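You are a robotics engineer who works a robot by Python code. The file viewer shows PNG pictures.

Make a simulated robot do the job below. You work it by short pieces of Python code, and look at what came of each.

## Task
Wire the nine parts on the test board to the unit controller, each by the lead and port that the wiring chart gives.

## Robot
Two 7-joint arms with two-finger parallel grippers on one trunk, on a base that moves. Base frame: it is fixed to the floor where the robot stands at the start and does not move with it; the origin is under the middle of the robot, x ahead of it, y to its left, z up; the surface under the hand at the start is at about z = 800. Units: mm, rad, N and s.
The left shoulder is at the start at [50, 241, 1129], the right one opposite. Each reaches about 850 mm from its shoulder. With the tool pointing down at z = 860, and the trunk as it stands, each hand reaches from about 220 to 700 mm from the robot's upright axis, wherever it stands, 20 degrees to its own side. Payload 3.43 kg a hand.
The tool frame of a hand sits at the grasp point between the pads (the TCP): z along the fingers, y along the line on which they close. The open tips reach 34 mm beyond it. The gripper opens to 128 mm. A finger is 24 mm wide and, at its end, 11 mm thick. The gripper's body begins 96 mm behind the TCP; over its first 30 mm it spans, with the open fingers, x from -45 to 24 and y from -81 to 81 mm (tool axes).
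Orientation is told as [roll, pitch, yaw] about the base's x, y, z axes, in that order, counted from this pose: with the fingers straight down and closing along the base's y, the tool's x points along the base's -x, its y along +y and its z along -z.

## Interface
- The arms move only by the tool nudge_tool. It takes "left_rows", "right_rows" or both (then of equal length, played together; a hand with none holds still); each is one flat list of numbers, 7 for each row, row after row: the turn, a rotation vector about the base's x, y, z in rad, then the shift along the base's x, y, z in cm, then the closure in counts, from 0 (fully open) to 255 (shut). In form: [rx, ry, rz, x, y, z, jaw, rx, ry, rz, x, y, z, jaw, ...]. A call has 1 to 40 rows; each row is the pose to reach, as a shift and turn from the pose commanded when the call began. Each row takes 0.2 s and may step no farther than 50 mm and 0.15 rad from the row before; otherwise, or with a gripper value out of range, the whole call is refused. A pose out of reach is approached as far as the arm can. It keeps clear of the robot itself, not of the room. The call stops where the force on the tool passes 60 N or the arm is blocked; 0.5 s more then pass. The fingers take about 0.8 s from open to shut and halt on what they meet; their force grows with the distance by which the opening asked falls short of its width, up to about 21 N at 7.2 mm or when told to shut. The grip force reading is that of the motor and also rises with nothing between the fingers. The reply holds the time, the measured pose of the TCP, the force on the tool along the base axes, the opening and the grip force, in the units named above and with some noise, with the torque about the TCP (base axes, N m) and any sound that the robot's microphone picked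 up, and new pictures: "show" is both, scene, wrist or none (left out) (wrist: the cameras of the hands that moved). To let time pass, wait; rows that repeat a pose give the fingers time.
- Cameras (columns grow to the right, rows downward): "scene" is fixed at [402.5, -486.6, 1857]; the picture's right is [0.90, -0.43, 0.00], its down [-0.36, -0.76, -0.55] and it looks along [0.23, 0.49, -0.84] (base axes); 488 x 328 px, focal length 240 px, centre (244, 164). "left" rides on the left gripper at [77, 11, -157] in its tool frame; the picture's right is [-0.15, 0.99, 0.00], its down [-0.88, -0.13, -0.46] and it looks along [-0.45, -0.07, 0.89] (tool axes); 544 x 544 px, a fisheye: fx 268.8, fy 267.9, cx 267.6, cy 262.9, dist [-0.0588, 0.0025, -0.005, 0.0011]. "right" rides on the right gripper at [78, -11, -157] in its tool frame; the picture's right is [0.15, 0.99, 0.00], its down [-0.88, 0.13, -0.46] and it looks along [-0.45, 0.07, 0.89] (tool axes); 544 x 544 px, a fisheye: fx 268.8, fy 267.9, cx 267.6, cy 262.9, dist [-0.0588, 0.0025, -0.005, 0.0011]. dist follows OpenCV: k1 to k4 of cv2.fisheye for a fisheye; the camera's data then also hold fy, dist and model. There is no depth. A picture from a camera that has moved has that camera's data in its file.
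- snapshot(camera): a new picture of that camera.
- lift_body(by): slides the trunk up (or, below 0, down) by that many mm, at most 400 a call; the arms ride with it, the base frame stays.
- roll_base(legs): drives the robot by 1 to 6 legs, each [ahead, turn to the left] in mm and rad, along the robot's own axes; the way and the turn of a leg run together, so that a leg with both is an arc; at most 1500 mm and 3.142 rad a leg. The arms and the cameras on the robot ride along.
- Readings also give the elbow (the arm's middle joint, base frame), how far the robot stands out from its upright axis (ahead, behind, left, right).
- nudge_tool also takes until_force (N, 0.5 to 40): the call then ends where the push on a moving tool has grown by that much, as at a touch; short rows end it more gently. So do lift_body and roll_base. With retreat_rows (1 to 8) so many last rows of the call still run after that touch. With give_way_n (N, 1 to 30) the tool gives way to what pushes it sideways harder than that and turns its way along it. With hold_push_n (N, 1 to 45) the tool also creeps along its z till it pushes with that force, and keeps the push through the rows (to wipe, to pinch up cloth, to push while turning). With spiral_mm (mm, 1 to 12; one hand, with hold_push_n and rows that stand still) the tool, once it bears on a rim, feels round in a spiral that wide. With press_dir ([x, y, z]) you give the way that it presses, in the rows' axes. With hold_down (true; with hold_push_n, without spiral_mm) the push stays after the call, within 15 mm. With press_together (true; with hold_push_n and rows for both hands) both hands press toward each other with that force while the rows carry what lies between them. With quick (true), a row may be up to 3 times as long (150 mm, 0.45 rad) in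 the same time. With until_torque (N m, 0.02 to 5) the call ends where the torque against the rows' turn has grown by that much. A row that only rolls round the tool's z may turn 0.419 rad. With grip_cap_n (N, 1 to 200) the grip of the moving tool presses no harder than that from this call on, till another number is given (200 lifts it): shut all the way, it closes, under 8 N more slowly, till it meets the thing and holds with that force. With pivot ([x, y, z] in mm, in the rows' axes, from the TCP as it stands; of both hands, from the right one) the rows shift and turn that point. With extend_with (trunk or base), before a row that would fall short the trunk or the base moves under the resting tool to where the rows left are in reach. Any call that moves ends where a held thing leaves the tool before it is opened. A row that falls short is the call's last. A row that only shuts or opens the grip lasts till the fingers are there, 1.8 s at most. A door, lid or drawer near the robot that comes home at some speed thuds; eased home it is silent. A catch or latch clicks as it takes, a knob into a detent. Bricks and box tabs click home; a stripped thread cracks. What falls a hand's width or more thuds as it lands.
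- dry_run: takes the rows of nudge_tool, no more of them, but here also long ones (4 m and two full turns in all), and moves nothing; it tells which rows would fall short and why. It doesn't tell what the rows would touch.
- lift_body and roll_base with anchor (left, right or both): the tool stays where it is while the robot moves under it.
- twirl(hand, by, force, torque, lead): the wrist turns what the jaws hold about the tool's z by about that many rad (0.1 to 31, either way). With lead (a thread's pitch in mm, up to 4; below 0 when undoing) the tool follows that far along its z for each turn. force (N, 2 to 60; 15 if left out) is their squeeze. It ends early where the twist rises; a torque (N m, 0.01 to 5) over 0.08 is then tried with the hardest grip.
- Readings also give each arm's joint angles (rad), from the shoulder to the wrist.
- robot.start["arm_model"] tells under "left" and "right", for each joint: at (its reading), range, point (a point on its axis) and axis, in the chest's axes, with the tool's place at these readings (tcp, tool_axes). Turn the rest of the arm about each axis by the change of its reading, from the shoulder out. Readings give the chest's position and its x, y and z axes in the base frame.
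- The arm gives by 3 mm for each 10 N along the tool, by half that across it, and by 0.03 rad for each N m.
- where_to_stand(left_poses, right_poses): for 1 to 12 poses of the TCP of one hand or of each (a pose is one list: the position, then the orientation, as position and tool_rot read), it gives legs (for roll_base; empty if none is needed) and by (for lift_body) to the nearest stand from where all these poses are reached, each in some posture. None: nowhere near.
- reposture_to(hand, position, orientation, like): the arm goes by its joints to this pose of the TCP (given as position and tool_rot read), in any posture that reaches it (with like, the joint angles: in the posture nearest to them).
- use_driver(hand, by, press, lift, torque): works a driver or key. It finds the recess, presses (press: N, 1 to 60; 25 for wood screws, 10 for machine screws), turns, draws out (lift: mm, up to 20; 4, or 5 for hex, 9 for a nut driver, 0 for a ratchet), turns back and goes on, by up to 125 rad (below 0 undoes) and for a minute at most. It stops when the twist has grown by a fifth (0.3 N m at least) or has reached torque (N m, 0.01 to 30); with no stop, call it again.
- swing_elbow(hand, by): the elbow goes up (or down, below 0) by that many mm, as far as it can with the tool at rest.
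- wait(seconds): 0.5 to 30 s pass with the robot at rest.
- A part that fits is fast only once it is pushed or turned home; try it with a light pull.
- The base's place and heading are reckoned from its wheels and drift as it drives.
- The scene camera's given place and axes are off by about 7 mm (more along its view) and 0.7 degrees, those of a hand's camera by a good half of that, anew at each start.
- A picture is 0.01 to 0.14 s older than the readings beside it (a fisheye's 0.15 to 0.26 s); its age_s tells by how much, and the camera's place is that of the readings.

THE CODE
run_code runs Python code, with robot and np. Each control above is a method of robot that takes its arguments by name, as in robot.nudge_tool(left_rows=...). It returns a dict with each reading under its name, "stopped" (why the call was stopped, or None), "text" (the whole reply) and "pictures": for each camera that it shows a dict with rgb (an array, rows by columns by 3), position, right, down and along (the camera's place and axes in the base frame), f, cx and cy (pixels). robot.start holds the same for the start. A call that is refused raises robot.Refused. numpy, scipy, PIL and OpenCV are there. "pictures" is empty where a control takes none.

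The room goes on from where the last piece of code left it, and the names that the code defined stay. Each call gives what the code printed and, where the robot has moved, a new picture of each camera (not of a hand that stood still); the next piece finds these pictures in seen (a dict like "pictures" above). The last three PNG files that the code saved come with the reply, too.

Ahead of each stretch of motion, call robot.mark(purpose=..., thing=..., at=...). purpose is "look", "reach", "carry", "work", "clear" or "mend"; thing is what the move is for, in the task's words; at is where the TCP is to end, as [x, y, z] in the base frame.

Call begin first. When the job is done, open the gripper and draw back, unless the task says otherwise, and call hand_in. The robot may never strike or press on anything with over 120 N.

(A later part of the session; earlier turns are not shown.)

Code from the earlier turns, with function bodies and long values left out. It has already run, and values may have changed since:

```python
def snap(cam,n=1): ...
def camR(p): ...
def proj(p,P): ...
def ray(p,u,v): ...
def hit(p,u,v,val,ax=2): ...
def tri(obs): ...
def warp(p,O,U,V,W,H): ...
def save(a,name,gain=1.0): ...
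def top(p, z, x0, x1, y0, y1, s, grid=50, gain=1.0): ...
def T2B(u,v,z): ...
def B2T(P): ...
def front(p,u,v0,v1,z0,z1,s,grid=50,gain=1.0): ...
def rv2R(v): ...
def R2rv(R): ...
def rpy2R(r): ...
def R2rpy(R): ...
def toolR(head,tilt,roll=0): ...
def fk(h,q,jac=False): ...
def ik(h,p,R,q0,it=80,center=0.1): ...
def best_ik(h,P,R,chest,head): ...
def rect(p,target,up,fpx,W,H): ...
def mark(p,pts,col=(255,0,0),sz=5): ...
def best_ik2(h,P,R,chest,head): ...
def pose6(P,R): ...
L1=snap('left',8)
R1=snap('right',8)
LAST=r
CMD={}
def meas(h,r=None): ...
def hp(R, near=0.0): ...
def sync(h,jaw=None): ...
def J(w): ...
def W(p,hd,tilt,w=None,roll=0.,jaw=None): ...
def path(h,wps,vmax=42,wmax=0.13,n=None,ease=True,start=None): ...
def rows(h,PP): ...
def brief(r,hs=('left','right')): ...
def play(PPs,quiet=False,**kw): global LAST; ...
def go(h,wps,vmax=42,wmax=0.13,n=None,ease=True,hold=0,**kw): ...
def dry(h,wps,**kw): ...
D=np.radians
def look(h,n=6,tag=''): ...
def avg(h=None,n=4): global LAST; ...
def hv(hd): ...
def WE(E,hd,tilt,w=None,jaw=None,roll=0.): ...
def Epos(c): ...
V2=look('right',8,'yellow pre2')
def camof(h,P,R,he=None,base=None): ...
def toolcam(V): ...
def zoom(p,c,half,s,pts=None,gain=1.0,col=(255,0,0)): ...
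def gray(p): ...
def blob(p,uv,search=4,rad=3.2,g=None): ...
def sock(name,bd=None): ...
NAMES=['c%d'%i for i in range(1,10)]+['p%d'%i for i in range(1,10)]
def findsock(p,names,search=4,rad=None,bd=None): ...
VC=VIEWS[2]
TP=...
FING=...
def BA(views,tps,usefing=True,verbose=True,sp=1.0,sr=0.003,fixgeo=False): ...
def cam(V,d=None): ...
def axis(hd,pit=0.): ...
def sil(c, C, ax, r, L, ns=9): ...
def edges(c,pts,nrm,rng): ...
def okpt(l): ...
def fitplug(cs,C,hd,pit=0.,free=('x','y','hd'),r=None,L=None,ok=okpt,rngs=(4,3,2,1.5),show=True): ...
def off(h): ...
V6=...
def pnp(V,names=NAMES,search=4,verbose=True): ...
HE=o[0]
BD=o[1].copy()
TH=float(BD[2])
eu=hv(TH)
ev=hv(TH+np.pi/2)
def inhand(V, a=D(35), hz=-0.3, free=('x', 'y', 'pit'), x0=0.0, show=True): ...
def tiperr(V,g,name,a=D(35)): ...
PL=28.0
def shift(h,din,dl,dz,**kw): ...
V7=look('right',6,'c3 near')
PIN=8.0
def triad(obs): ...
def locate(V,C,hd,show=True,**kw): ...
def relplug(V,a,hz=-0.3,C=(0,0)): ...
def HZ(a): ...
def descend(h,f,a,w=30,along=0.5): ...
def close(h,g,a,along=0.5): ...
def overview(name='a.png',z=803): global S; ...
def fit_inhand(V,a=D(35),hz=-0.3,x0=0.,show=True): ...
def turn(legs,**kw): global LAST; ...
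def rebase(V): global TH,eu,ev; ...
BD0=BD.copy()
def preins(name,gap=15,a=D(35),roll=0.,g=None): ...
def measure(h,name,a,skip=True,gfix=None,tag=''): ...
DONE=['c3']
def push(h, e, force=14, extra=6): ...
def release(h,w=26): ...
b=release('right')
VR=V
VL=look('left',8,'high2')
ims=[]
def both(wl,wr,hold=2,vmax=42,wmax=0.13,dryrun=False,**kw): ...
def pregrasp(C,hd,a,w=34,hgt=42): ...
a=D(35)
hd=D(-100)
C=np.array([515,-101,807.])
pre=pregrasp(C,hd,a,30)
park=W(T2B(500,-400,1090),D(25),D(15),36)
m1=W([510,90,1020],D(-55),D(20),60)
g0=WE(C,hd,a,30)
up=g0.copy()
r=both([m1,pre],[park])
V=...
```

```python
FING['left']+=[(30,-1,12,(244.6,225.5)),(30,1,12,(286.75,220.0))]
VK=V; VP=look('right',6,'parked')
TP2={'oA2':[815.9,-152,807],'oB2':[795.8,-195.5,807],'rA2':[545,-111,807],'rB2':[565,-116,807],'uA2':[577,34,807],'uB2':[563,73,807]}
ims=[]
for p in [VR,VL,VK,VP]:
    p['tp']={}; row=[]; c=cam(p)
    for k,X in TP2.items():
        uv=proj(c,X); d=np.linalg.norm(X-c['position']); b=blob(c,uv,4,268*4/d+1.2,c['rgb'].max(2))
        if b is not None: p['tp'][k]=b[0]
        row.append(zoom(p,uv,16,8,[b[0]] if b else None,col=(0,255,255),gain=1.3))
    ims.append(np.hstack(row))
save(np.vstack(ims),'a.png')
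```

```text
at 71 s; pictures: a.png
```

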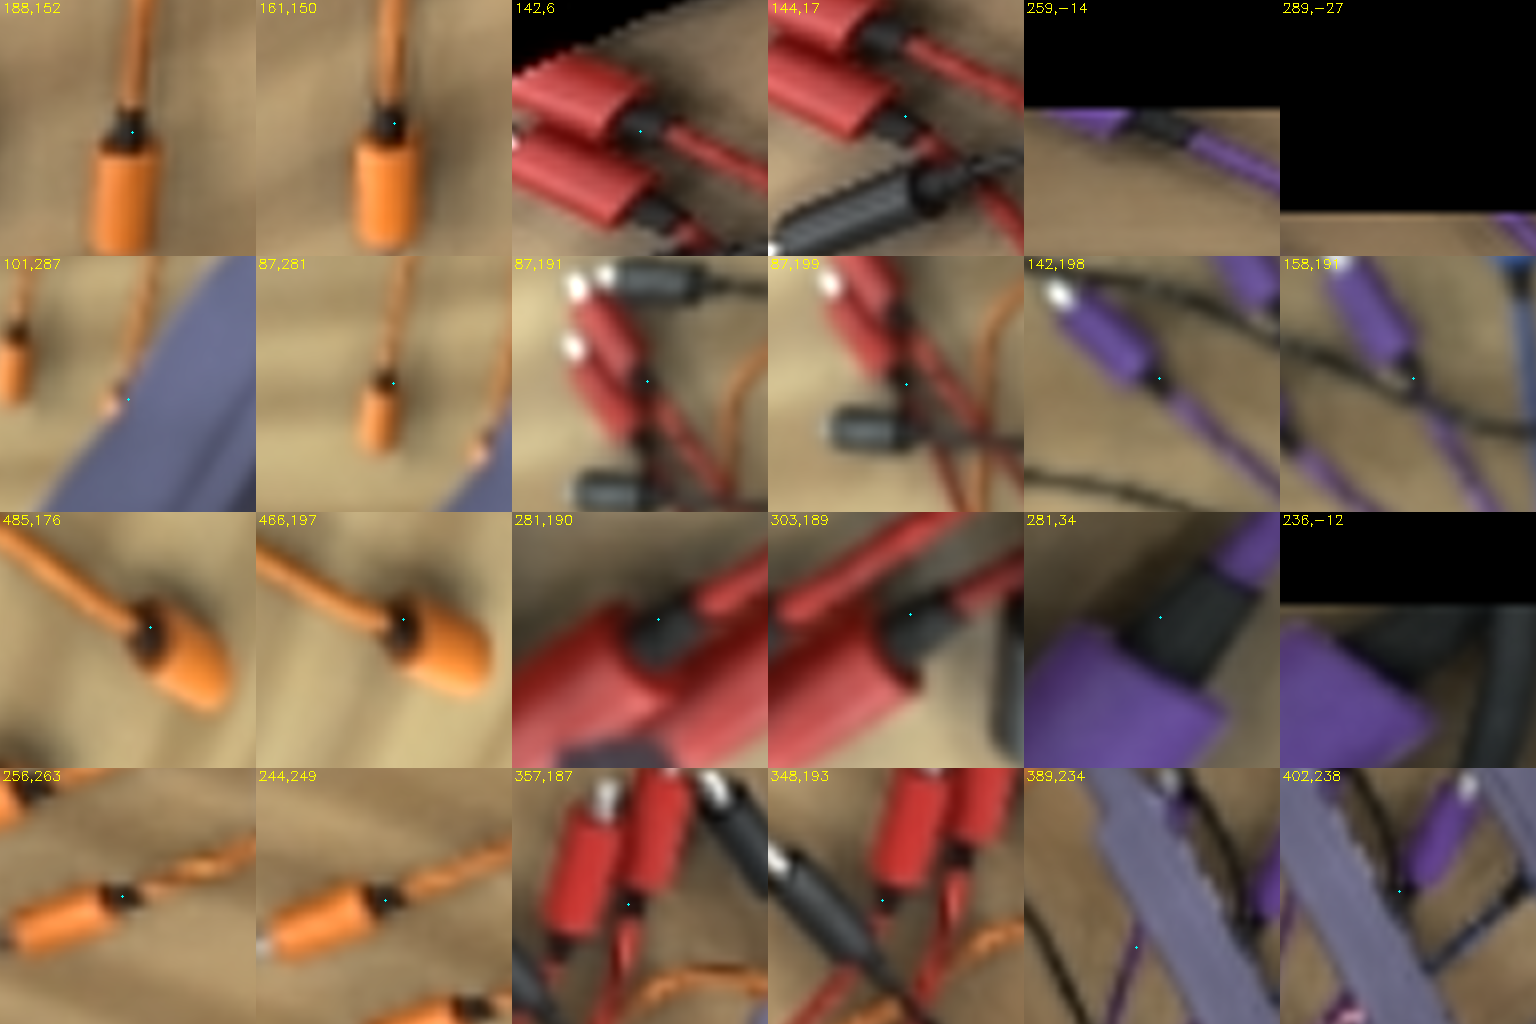

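```python
VL['tp'].pop('oA2'); VP['tp'].pop('uA2'); VP['tp'].pop('uB2'); VL['tp'].pop('uB2'); TP2.pop('uB2')
VK['tp'].update(uA2=np.array([281+166/8,34+113/8]),rA2=np.array([281+153/8,190+120/8]),rB2=np.array([303+152/8,189+116/8]),oA2=np.array([485+148/8,176+121/8]),oB2=np.array([466+146/8,197+120/8]))
VR['tp'].update(oA2=np.array([188+128/8,152+130/8]),oB2=np.array([161+134/8,150+124/8]),rA2=np.array([142+132/8,6+127/8]),rB2=np.array([144+130/8,17+121/8]))
VL['tp']['oB2']=np.array([87+131/8,281+126/8])
old=[]
for p in [R1,VC,V2,L1,V6,V7]:
    q=dict(p); q['tcp']=p['tcp']+np.r_[BD[:2]-BD0[:2],0]; old.append(q)
TPall={k:[v[0]-0.8+2.5,v[1]+1.8+3,807] for k,v in TP.items()}; TPall.update(TP2)
o=BA(old+[VR,VL,VK,VP],TPall,True)
```

```text
left [-0.4428 -0.863  -2.9204 -0.0003 -0.0077 -0.0061] +- [0.6346 0.5498 0.8329 0.0023 0.0028 0.0018]
right [-1.4337  0.6893 -0.1427 -0.0002 -0.0069 -0.0042] +- [0.5426 0.3775 0.717  0.0015 0.0021 0.0015]
bd [844.9971 164.075    0.1501 845.747   43.9943  -0.1813   0.1203 106.0892  95.007 ] +- [0.64  0.49  0.002 0.761 0.019 0.261 0.106 0.108 0.084] T [859.94478783  37.89050057 845.74698501]
zt 806.5107779129653 0.8665539023923112 fg [1.39076227 0.65675401 0.04448271] [0.17499205 0.66458831 0.28338979]
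high [-0.6952  0.0465 -0.2061 -0.0014 -0.0004  0.0031] rms 0.08 [ 0.   0.2 -0.   0.4  0.   0.  -0.5 -0.1  0.2  0.1  0.1 -0.1]
chart [0.0959 0.2527 0.2211 0.     0.0008 0.    ] rms 0.04 [ 0.2 -0.3 -0.2 -0.3]
yellow pre2 [ 0.5267 -0.2023 -0.1918 -0.0006 -0.0025 -0.0006] rms 0.02 [ 0.  -0.1  0.1 -0.2 -0.2  0.1  0.2  0.7 -0.1 -0.2 -0.1 -0. ]
high [-0.3392  0.8     0.1694  0.0012  0.0003  0.0031] rms 0.06 []
c3 pre [ 0.367  -0.2608  0.0867 -0.0009  0.0003 -0.0007] rms 0.09 []
c3 near [ 0.7329 -0.7184 -0.2783 -0.0004  0.0009 -0.0004] rms 0.04 []
after turn back [ 0.0132  0.2582 -0.4665  0.0015 -0.0016  0.0003] rms 0.04 [ 0.4  0.   0.2 -0.2  0.2 -0.5  0.2  0.6]
high2 [ 0.4476  0.4004  0.8768  0.0004 -0.0005  0.0015] rms 0.06 [ 0.  -0.2 -0.3 -0.1 -0.7 -0.2 -0.2  1.1]
kB pre [-0.1004 -0.7319 -0.7916 -0.0002  0.0014 -0.0013] rms  [-0.5  0.2 -0.2 -0.   0.5 -0.   0.1 -0.1 -0.2 -0. ]
parked [-1.1241  0.142   0.5998  0.001   0.0006  0.0021] rms  [-0.1  0.3 -0.4  0.3  0.2 -0.4  0.8 -0.2]
fing [ 0.2 -0.3 -0.3  0.5 -0.   0.1 -0.1  0.7  0.2 -0.3 -0.  -0.3]
fing [ 0.2 -0.4 -0.1  0.3  0.1  0.  -0.1  0.6 -0.4 -0.1  0.1 -0.3]
{'yA': [716.2, -239.0], 'yB': [745.2, -278.2], 'oA': [816.3, -150.8], 'oB': [796.2, -194.4], 'rA': [552.2, -122.2], 'rB': [580.1, -168.5], 'oA2': [817.4, -150.8], 'oB2': [796.9, -193.7], 'rA2': [545.9, -111.0], 'rB2': [565.7, -115.6], 'uA2': [577.9, 34.2]}
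at 71 s; pictures: none, as the robot has not moved
```

```python
HE['left']=o[0]['left']; VK['dv']=np.zeros(6)
f=locate(VK,[519.5,-99],D(-102))
Vt,g=descend('left',f,a,w=24,along=0.)
save(np.hstack([f['im'],g['im']]),'a.png',1.3)
```

```text
{'x': 518.55, 'y': -97.92, 'z': 807.0, 'hd': -101.25, 'pit': 0.0, 'r': 7.0, 'L': 26.6, 'rms': 0.44}
t=74.5 stopped=stopped in row 9 (left hand): the force on the tool changed by as much as was asked; the commanded pose now lies on the row's line, as far along as the tool got
 left p=[522.2 -77.9 834.7] T=[ 505.  -153.9  834.7] err=[-0.2  0.9  2.8] hd=-101.3 tilt=35.0 roll=-0.0 F=[0.3, 0.3, -0.2] M=[0.0, 0.0, -0.01] w=24.3 g=0.1
   q=[1.333, 0.082, -1.651, 1.7, 1.508, -0.918, -0.328] elbow=[510.0, 351.4, 1051.2]
 chest=[192.4, 62.9, 1127.8] left joints allow a turn about the tool's z of: [2.618, -3.316] | stops so far: 1 | stopped in row 9 (left hand): the force on the tool changed by as much as was asked; the commanded pose now lies on the row's line, as far along as the tool got
{'x': 1.05, 'y': -0.4, 'z': -0.28, 'hd': -0.1, 'pit': 0.0, 'r': 7.0, 'L': 26.6, 'rms': 0.55}
E [518.4 -97.  806.8] aim [518.6 -97.9 807.6]
at 75 s; pictures: scene, left, a.png
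```

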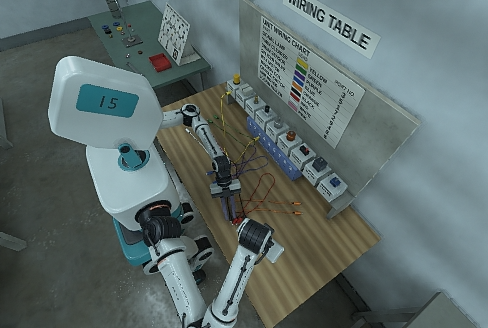

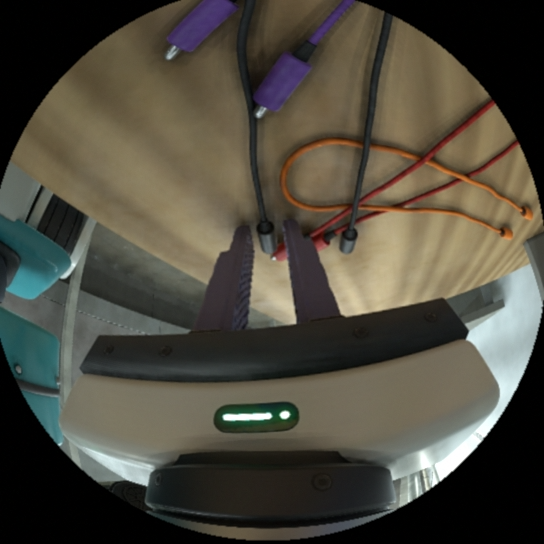

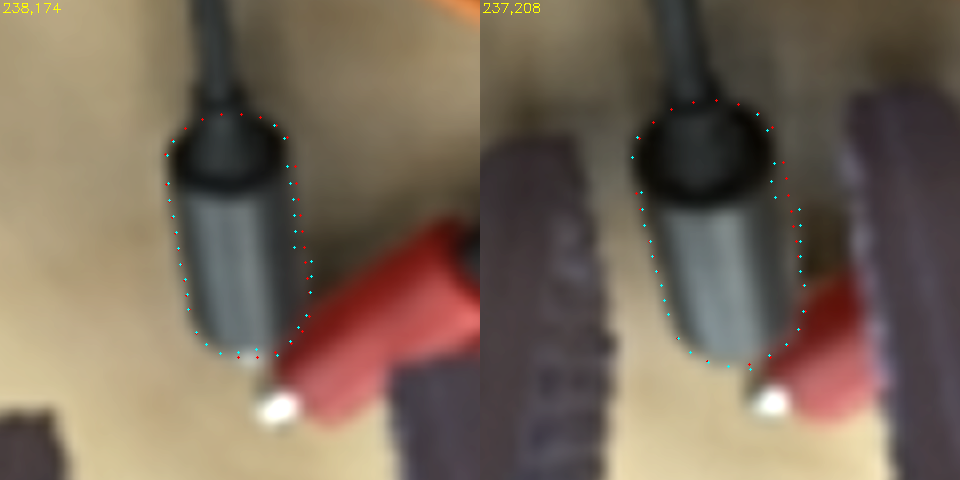

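```python
Vg,g=close('left',g,a,along=-0.5); G0=g
RO=D(-25)
c0=CMD['left'].copy(); up=c0.copy(); up[:3]+=[5,8,75]
m=W(T2B(640,-125,975),D(-50),a,jaw=255,roll=D(-8))
m2=preins('c9',55,roll=RO,g=g); m2[2]+=25; m2[3]-=D(8)
wps=[up,m,m2,preins('c9',26,roll=RO,g=g),preins('c9',12,roll=RO,g=g)]
t=dry('left',wps+[preins('c9',-17,roll=RO,g=g)],vmax=34)
save(g['im'],'b.png',1.2)
if 'every row is in reach' in t['text']:
    robot.mark(purpose='carry',thing='black lead to port 9',at=[float(x) for x in preins('c9',-PIN,roll=RO)[:3]])
    r=go('left',wps,vmax=34,hold=2)
    V,g,e=measure('left','c9',a,skip=False)
    c=cam(V); save(np.hstack([zoom(c,(268,245),60,8,proj(c,[sock(n) for n in NAMES]),1.3),np.vstack([g['im'],G0['im']])]),'b.png')
    overview()
```

```text
t=75.8 stopped=None
 left p=[522.2 -77.8 834.7] T=[ 505.1 -153.8  834.7] err=[0.  0.1 0. ] hd=-101.3 tilt=35.0 roll=-0.0 F=[0.0, -0.4, 1.3] M=[-0.01, 0.05, 0.0] w=12.8 g=20.6
   q=[1.333, 0.082, -1.651, 1.7, 1.508, -0.918, -0.328] elbow=[510.0, 351.4, 1051.2]
 chest=[192.4, 62.9, 1127.8] left_mean force: [-0.19, -0.11, 0.14] | right_mean force: [0.07, -0.23, -0.13] | left joints allow a turn about the tool's z of: [2.618, -3.316] | stops so far: 1
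in hand {'x': 0.62, 'y': 0.25, 'z': -0.28, 'hd': 0.0, 'pit': -0.46, 'rms': 0.55} tip [22.62  0.25 -0.46]
22 rows: every row is in reach
t=80.5 stopped=None
 left p=[816.5  -7.4 872. ] T=[ 806.5 -127.5  872. ] err=[ 1.1 -0.7  0.6] hd=8.4 tilt=35.2 roll=-25.2 F=[-0.4, 0.9, 0.3] M=[-0.02, -0.02, -0.01] w=12.8 g=21.1
   q=[1.4, -0.047, -1.604, 1.178, 0.855, -0.958, 1.602] elbow=[516.5, 314.4, 1075.6]
 chest=[193.4, 63.4, 1129.3] left_mean force: [0.23, -0.19, -0.38] | right_mean force: [-0.33, 0.1, 0.2] | left joints allow a turn about the tool's z of: [4.887, -1.92] | stops so far: 1
in hand {'x': 1.57, 'y': 0.89, 'z': -0.28, 'hd': 0.0, 'pit': -4.38, 'rms': 0.42} tip [23.51  0.89 -1.96]
 sockets ['c2', 'c4', 'c6', 'c7', 'c8', 'p8', 'p9'] rms 0.04 dv [-0.44   0.355  0.118  0.    -0.001 -0.003]
tip - socket (in, left, up) [-10.43  -0.76  -0.68] axis yaw/pitch deg [-2.  -3.7]
at 81 s; pictures: scene, left, b.png, a.png
```

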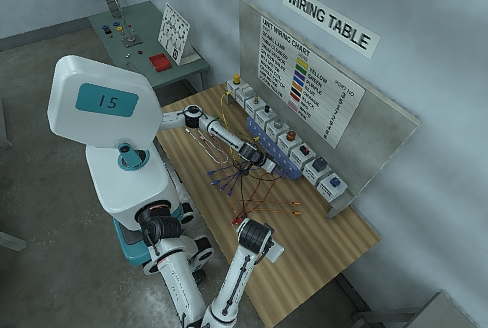

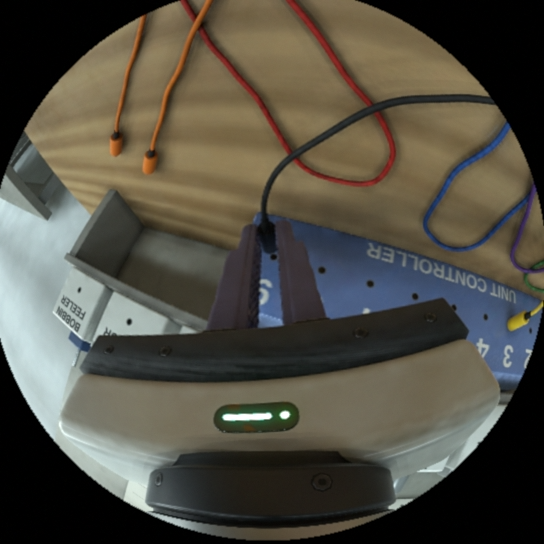

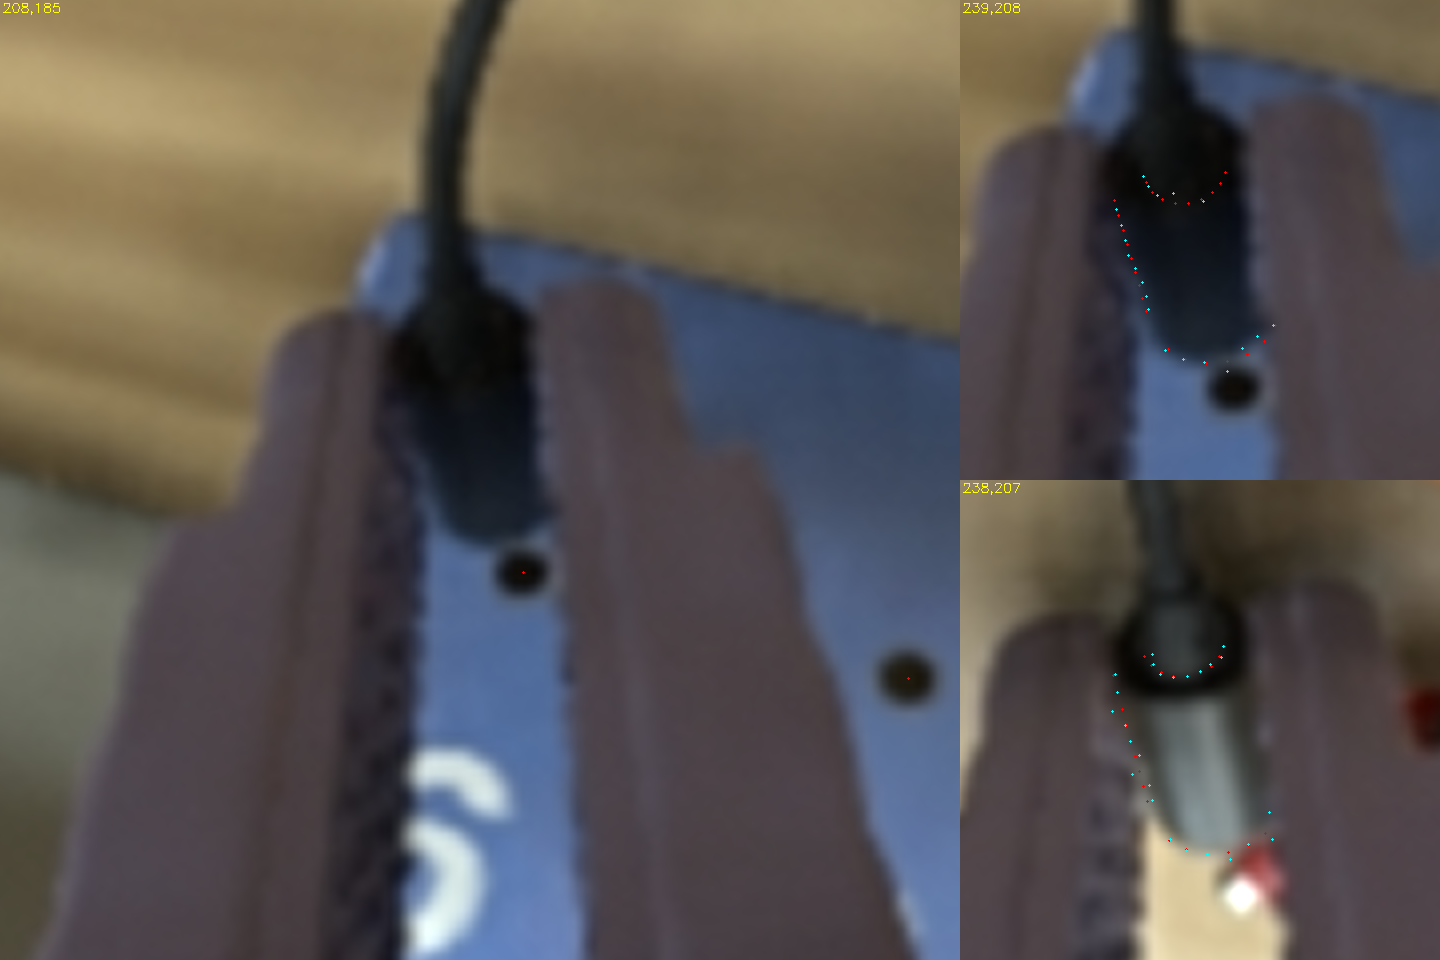

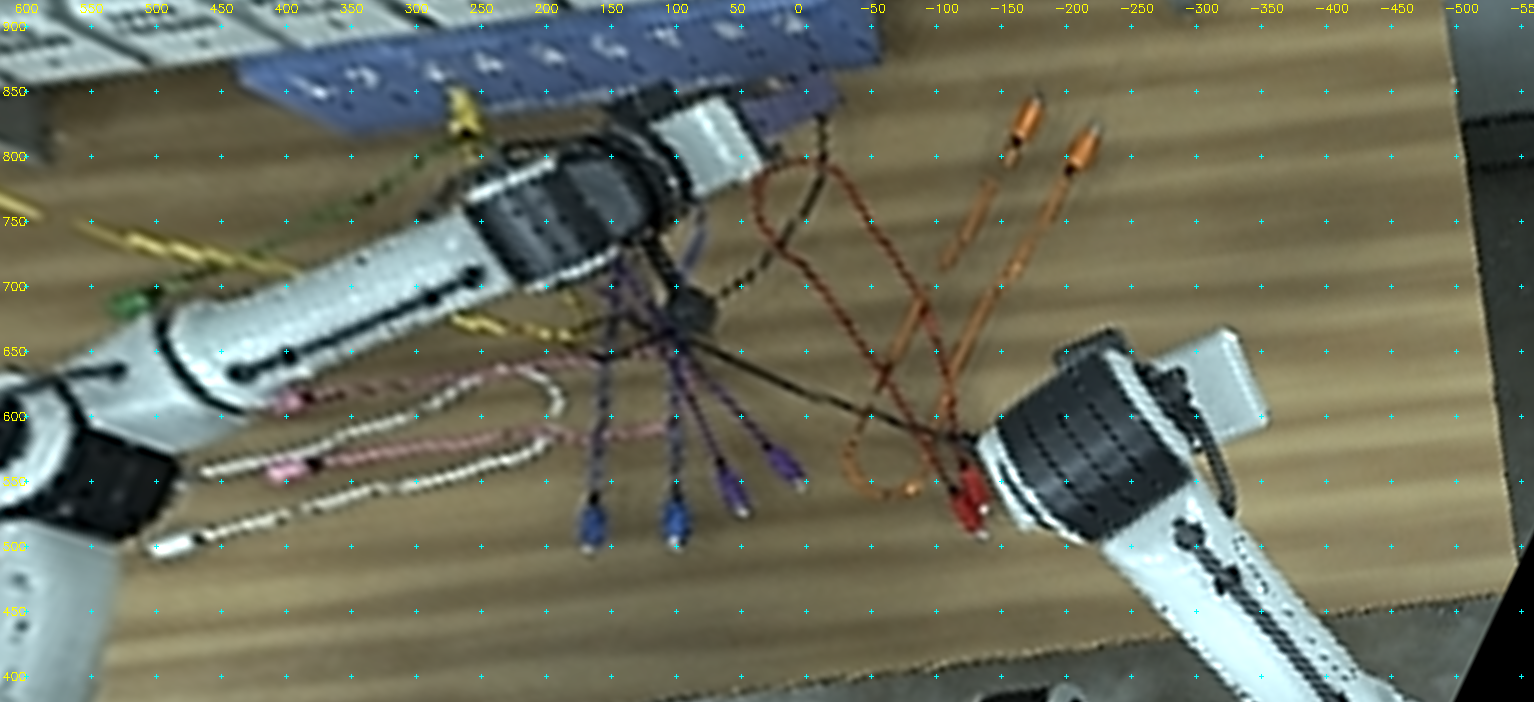

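```python
def mkg(x,y=0.,a=D(35),pit=0.):
    C=np.array([x,y,HZ(a)]); return dict(x=x,y=y,z=C[2],hd=0.,pit=pit,C=C,tip=C+axis(0,pit)*(PL/2+PIN))
def insert(h,name,a,e,gfix=None,what='plug'):
    robot.mark(purpose='work',thing='press the %s home'%what,at=[float(x) for x in CMD[h][:3]+(PIN-e[0])*eu])
    r=go(h,[shift(h,-e[0]-3.2,-e[1],-e[2])],vmax=8,hold=2,quiet=True)
    V,g,e=measure(h,name,a,gfix=gfix)
    if np.hypot(e[1],e[2])>2.5: print('too far off'); return V,g,e,False
    e=e*np.array([1,0.8,0.8])
    r=push(h,e,force=13,extra=8.5); snapped='snap' in r['text']
    V,g,e=measure(h,name,a,gfix=gfix)
    return V,g,e,snapped
def pull(h,name,a,gfix=None,what='plug',d=2.6):
    p,_=meas(h); c=CMD[h].copy(); c[:3]=p-d*eu
    robot.mark(purpose='work',thing='light pull on the '+what,at=[float(x) for x in c[:3]])
    r=go(h,[c],n=2,ease=False,hold=3,quiet=True)
    F=np.array(r[h+'_mean force']); print('pull: force along pin %.1f N, side %.1f, up %.1f'%(F@eu,F@ev,F[2]),[l for l in r['text'].split('\n') if 'heard' in l])
    return measure(h,name,a,gfix=gfix)
gk=mkg(0.5,0.1); e=tiperr(V,gk,'c9')
V,g,e,sn=insert('left','c9',a,e,gk,'black plug in port 9')
if sn: V,g,e=pull('left','c9',a,gk,'black plug in port 9')
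c=cam(V); save(zoom(c,(268,245),40,12,proj(c,[sock(n) for n in NAMES]),1.5),'a.png')
```

```text
tip - socket (in, left, up) [-11.45  -0.76   1.17] axis yaw/pitch deg [-0.1  0.2]
 sockets ['c4', 'c5', 'c6', 'c7', 'c8', 'p8', 'p9'] rms 0.05 dv [-0.88  -0.312 -0.356 -0.001 -0.002 -0.005]
tip - socket (in, left, up) [-3.43  0.15  0.16] axis yaw/pitch deg [-0.2  0.3]
t=85.1 stopped=stopped in row 14 (left hand): the force on the tool changed by as much as was asked; the commanded pose now lies on the row's line, as far along as the tool got
 left p=[836.4  -3.7 870.7] T=[ 826.7 -126.8  870.7] err=[-6.8 -1.8  0.6] hd=8.5 tilt=34.6 roll=-25.0 F=[-3.5, 2.1, 1.9] M=[0.07, 0.02, 0.03] w=12.8 g=21.2
   q=[1.391, -0.082, -1.58, 1.052, 0.913, -0.922, 1.492] elbow=[517.7, 299.5, 1074.6]
 chest=[193.1, 63.5, 1129.3] left joints allow a turn about the tool's z of: [4.712, -1.92] | heard: snap | stops so far: 1 | stopped in row 14 (left hand): the force on the tool changed by as much as was asked; the commanded pose now lies on the row's line, as far along as the tool got
 sockets ['c4', 'c5', 'c6', 'c7', 'c8', 'p8', 'p9'] rms 0.05 dv [-0.354  0.073  0.407 -0.001 -0.    -0.004]
tip - socket (in, left, up) [ 8.51 -0.38 -0.33] axis yaw/pitch deg [-0.3 -0.4]
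pull: force along pin 2.8 N, side -0.4, up -0.2 []
 sockets ['c4', 'c5', 'c6', 'c7', 'c8', 'p8', 'p9'] rms 0.06 dv [-0.574  1.256 -0.57  -0.    -0.001 -0.005]
tip - socket (in, left, up) [ 8.44 -0.35 -0.25] axis yaw/pitch deg [-0.3  0.4]
at 86 s; pictures: scene, left, a.png
```

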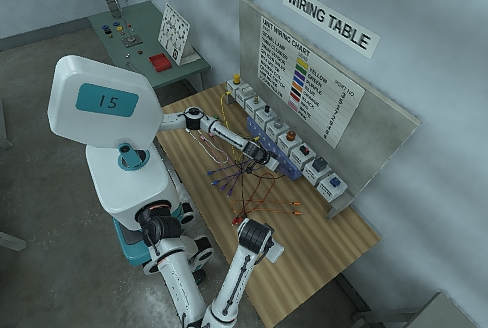

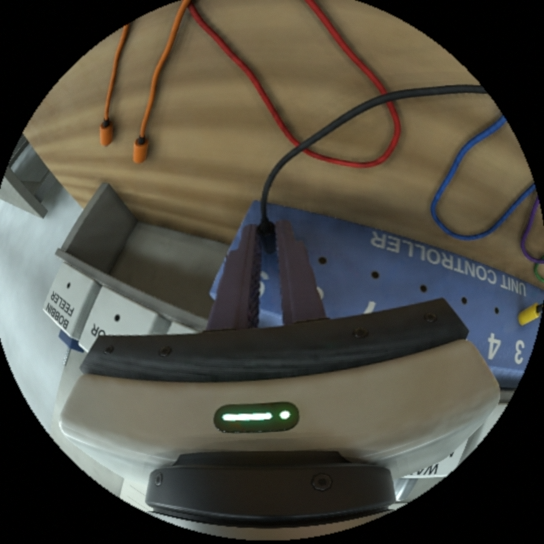

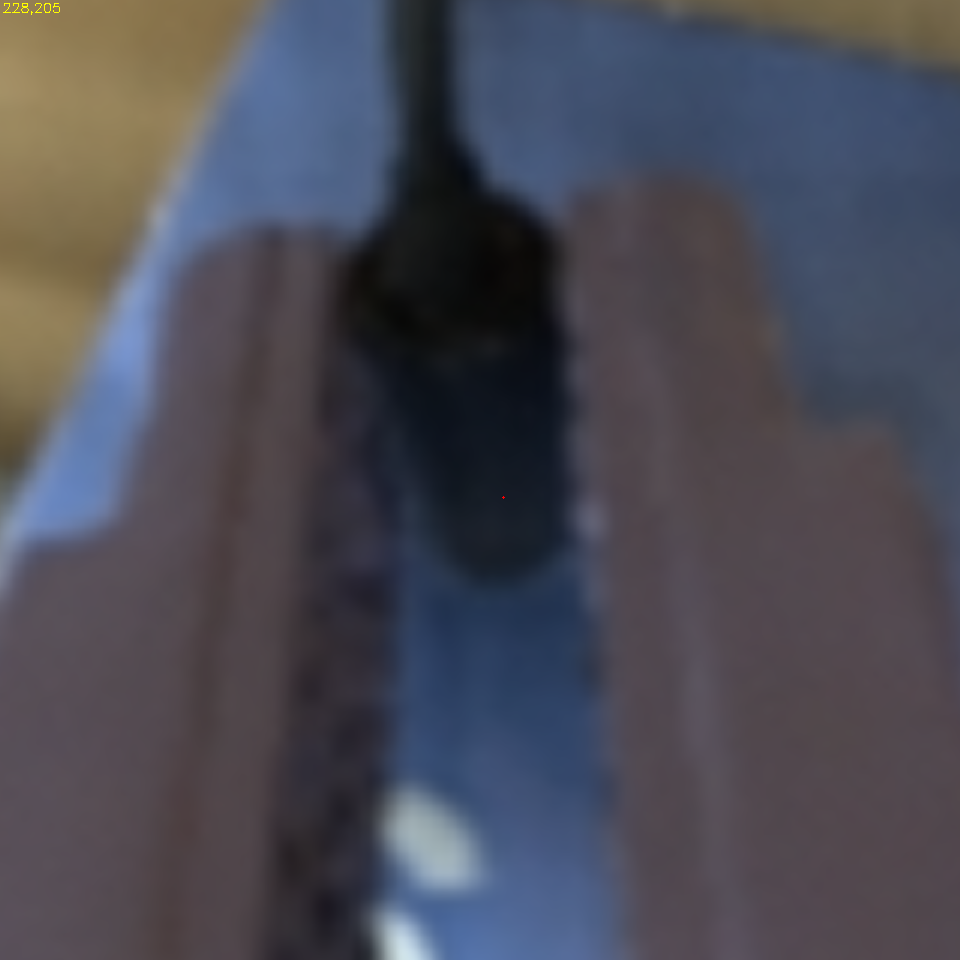

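```python
DONE.append('c9')
def both(wl,wr,dl=0,dr=0,hold=2,vmax=42,wmax=0.13,dryrun=False,**kw):
    A={'left':path('left',wl,vmax,wmax),'right':path('right',wr,vmax,wmax)}
    for h,d in (('left',dl),('right',dr)):
        if d: A[h]=np.vstack([CMD[h][None]]*d+[A[h]])
    n=max(len(x) for x in A.values())
    PPs={h:np.vstack([PP]+[PP[-1:]]*(n+hold-len(PP))) for h,PP in A.items()}
    t=robot.dry_run(**{h+'_rows':rows(h,PP) for h,PP in PPs.items()}); print(n,'rows',t['text'])
    if dryrun or 'every row is in reach' not in t['text']: return None
    return play(PPs,**kw)
b=release('left')
a=D(35); hd=D(180); C=np.array([522,105,807.])
pre=pregrasp(C,hd,a,32)
waitL=W([520,500,1060],D(60),D(20),34)
wl=[b,W(T2B(680,60,1040),D(20),D(30),34,roll=D(-10)),waitL]
wr=[W([540,-130,1020],D(105),D(20),34),pre]
robot.mark(purpose='reach',thing='blue lead, first plug',at=[float(x) for x in WE(C,hd,a,30)[:3]])
r=both(wl,wr,dr=3)
if r:
    V=look('right',6,'bA pre'); f=locate(V,C,hd); save(f['im'],'b.png',1.2)
    save(top(cam(V),805,440,760,-80,280,3.5,gain=1.2),'a.png')
```

```text
opened 25.6 [0.4, -0.1, 0.0]
27 rows every row is in reach
t=93.2 stopped=None
 left p=[ 521.8  499.  1059.8] T=[ 589.6  416.7 1059.8] err=[ 1.8 -1.  -0.2] hd=60.2 tilt=20.1 roll=-0.1 F=[-0.1, 0.5, -0.7] M=[0.01, -0.01, 0.01] w=33.8 g=0.1
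   q=[2.058, 1.3, -1.564, 2.129, 1.581, -1.958, 1.684] elbow=[263.9, 610.6, 1179.6]
 right p=[555.7 105.6 874.6] T=[565.2  22.6 874.6] err=[ 0.2  0.6 -2.3] hd=179.8 tilt=35.2 roll=0.1 F=[-0.3, 0.5, -1.0] M=[0.01, 0.02, 0.05] w=32.1 g=0.1
   q=[1.499, 0.199, -1.672, 1.332, 2.114, -1.639, -1.89] elbow=[584.1, -173.6, 1105.7]
 chest=[193.5, 63.4, 1129.8] left_mean force: [-0.07, -0.4, 0.11] | right_mean force: [0.32, 0.38, -0.53] | left joints allow a turn about the tool's z of: [4.538, -1.222] | right joints allow a turn about the tool's z of: [5.236, -1.222] | stops so far: 1
{'x': 519.8, 'y': 106.92, 'z': 807.0, 'hd': 181.02, 'pit': 0.0, 'r': 7.0, 'L': 26.6, 'rms': 0.36}
at 93 s; pictures: scene, right, left, b.png, a.png
```

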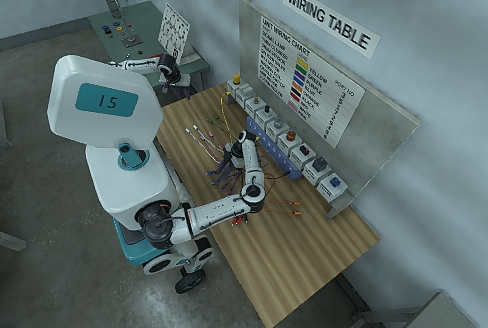

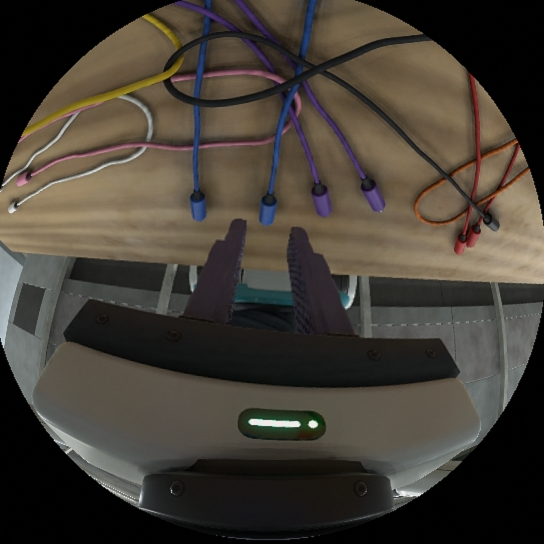

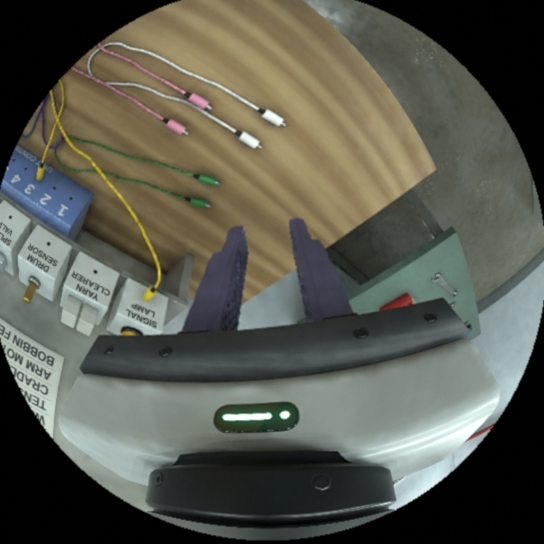

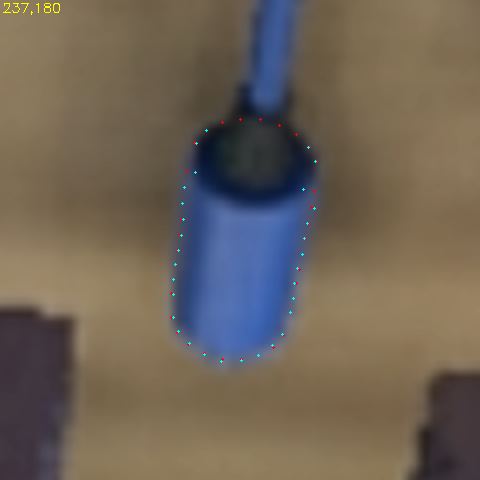

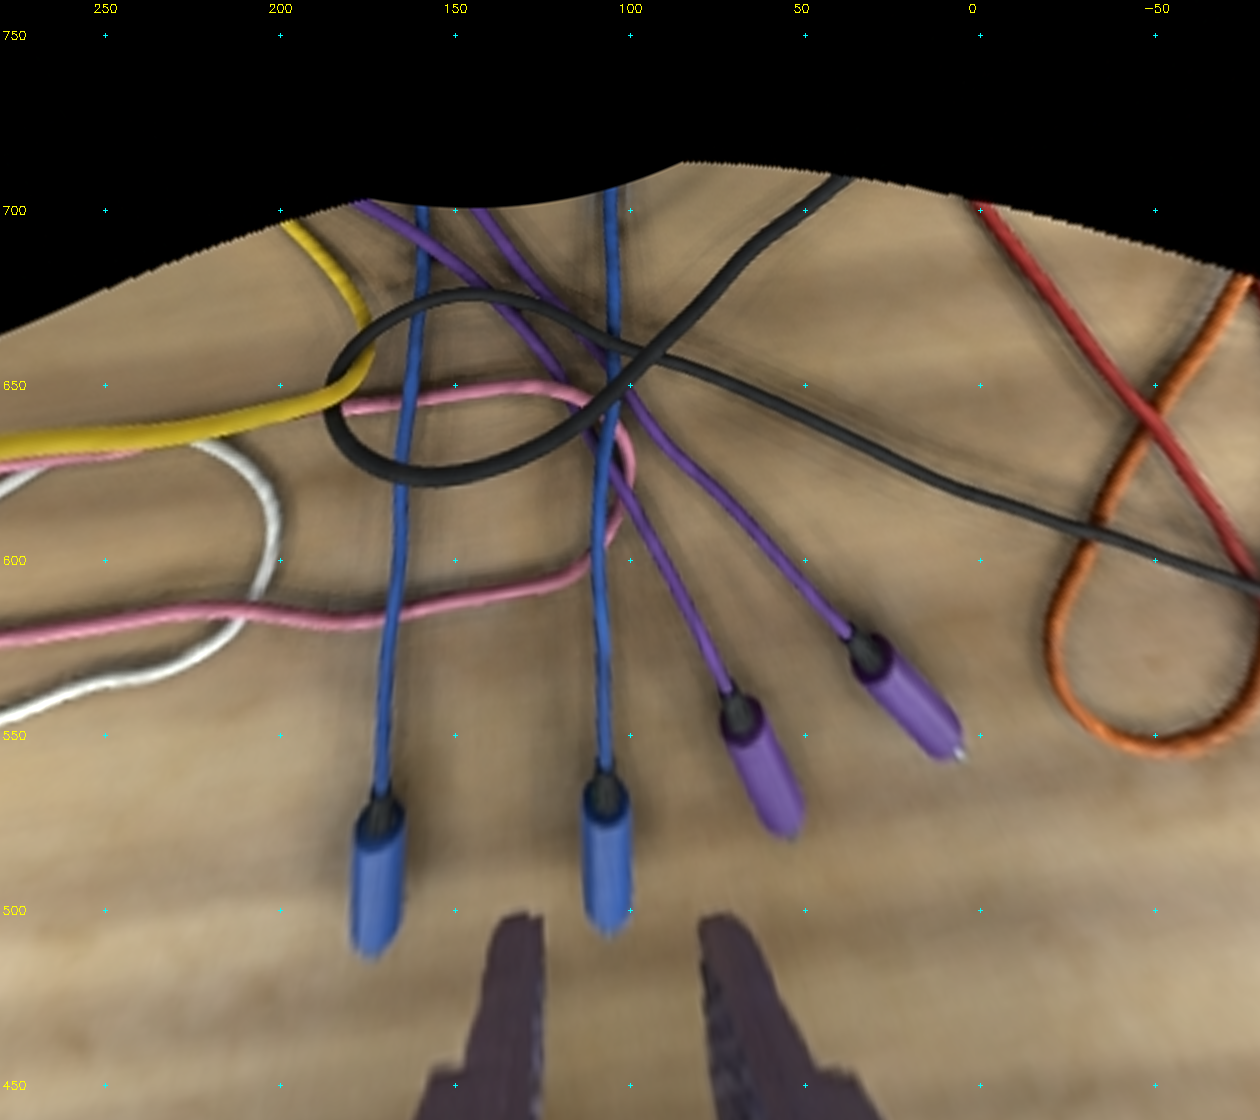

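```python
def grasp(h,f,a,w=28,along=0.5):
    Vt,g=descend(h,f,a,w=w,along=along); ims=[g['im']]
    zE=Epos(CMD[h])[2]-12*np.sin(a)
    if abs(g['y'])>3.5 or abs(g['x'])>5 or zE>802.2 or not LAST['stopped']:
        print('check the grasp pose',zE); save(g['im'],'b.png',1.2); return None
    Vg,g2=close(h,g,a,along=along); save(np.hstack([g['im'],g2['im']]),'b.png',1.2)
    if not 11.5<LAST[h+'_grip_width']<14: print('odd width'); return None
    return g2
def carry(h,name,a,g,mids,roll=0.,what='',lift=50,vmax=34,side=0,gfix=None):
    c0=CMD[h].copy(); up=c0.copy(); up[2]+=lift; up[:2]+=0.12*(mids[0][:2]-c0[:2])*min(1,100/np.linalg.norm(mids[0][:2]-c0[:2]))
    g0=mkg(g['x'],0,a)
    m2=preins(name,55,a,roll,g0); m2[2]+=20; m2[:3]+=side*ev
    wps=[up]+mids+[m2,preins(name,26,a,roll,g0),preins(name,12,a,roll,g0)]
    t=dry(h,wps+[preins(name,-17,a,roll,g0)],vmax=vmax)
    if 'every row is in reach' not in t['text']: return None
    robot.mark(purpose='carry',thing=what,at=[float(x) for x in preins(name,-PIN,a,roll)[:3]])
    r=go(h,wps,vmax=vmax,hold=2)
    V,g,e=measure(h,name,a,skip=False,gfix=gfix)
    c=cam(V); im=zoom(c,(268,245),60,8,proj(c,[sock(n) for n in NAMES]),1.3)
    if 'im' in g: im=np.hstack([im,np.vstack([g['im'],g['im']*0])])
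    save(im,'c.png'); return V,g,e
G0=grasp('right',f,a)
if G0:
    out=carry('right','c7',a,G0,[W([610,45,925],D(115),a,jaw=255),W([700,30,915],D(50),a,jaw=255)],what='blue lead to port 7')
    overview()
```

```text
t=96.6 stopped=stopped in row 6 (right hand): the force on the tool changed by as much as was asked; the commanded pose now lies on the row's line, as far along as the tool got
 right p=[539.5 105.7 834.9] T=[549.2  25.1 834.9] err=[ 0.7 -1.6  3. ] hd=181.2 tilt=35.4 roll=0.2 F=[0.0, -0.8, 1.2] M=[-0.02, 0.03, -0.01] w=28.3 g=0.0
   q=[1.452, 0.188, -1.724, 1.358, 2.08, -1.571, -1.908] elbow=[578.9, -169.6, 1085.9]
 chest=[192.2, 63.4, 1126.5] right joints allow a turn about the tool's z of: [5.236, -1.047] | stops so far: 1 | stopped in row 6 (right hand): the force on the tool changed by as much as was asked; the commanded pose now lies on the row's line, as far along as the tool got
{'x': -0.25, 'y': 0.26, 'z': -0.28, 'hd': 1.28, 'pit': 0.0, 'r': 7.0, 'L': 26.6, 'rms': 0.56}
E [520.  105.4 807. ] aim [519.3 106.9 807.6]
t=98.1 stopped=None
 right p=[539.5 105.7 835. ] T=[549.2  25.1 835. ] err=[0.  0.  0.1] hd=181.2 tilt=35.4 roll=0.2 F=[-0.1, 0.3, -1.1] M=[0.03, -0.01, 0.03] w=12.3 g=20.6
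   q=[1.452, 0.188, -1.724, 1.358, 2.08, -1.571, -1.906] elbow=[578.9, -169.6, 1085.9]
 chest=[192.2, 63.4, 1126.5] left_mean force: [0.11, 0.13, -0.02] | right_mean force: [-0.03, -0.18, 0.14] | right joints allow a turn about the tool's z of: [5.236, -1.047] | stops so far: 1
in hand {'x': -0.36, 'y': -0.41, 'z': -0.28, 'hd': 0.0, 'pit': 0.23, 'rms': 0.31} tip [21.64 -0.41 -0.19]
30 rows: every row is in reach
t=104.5 stopped=None
 right p=[803.5  70.  871.7] T=[805.1 -49.1 871.7] err=[-1.6  1.1 -2.1] hd=8.3 tilt=35.2 roll=0.0 F=[0.2, -0.4, -0.6] M=[-0.04, 0.0, 0.01] w=12.3 g=21.3
   q=[1.651, 0.365, -1.878, 1.581, 1.011, -1.117, 1.412] elbow=[576.6, -227.0, 1145.8]
 chest=[192.1, 62.6, 1128.6] left_mean force: [0.18, 0.23, 0.02] | right_mean force: [-0.28, 0.14, -0.05] | right joints allow a turn about the tool's z of: [2.793, -4.538] | stops so far: 1
in hand {'x': -1.33, 'y': -0.18, 'z': -0.28, 'hd': 0.0, 'pit': -1.67, 'rms': 0.39} tip [20.66 -0.18 -0.92]
 sockets ['c1', 'c2', 'c4', 'c5', 'c8', 'p2', 'p3', 'p8'] rms 0.08 dv [-0.06   0.149  0.407  0.001 -0.     0.002]
tip - socket (in, left, up) [-14.34   1.28  -2.11] axis yaw/pitch deg [-0.1 -1.4]
at 105 s; pictures: scene, right, b.png, c.png, a.png
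```

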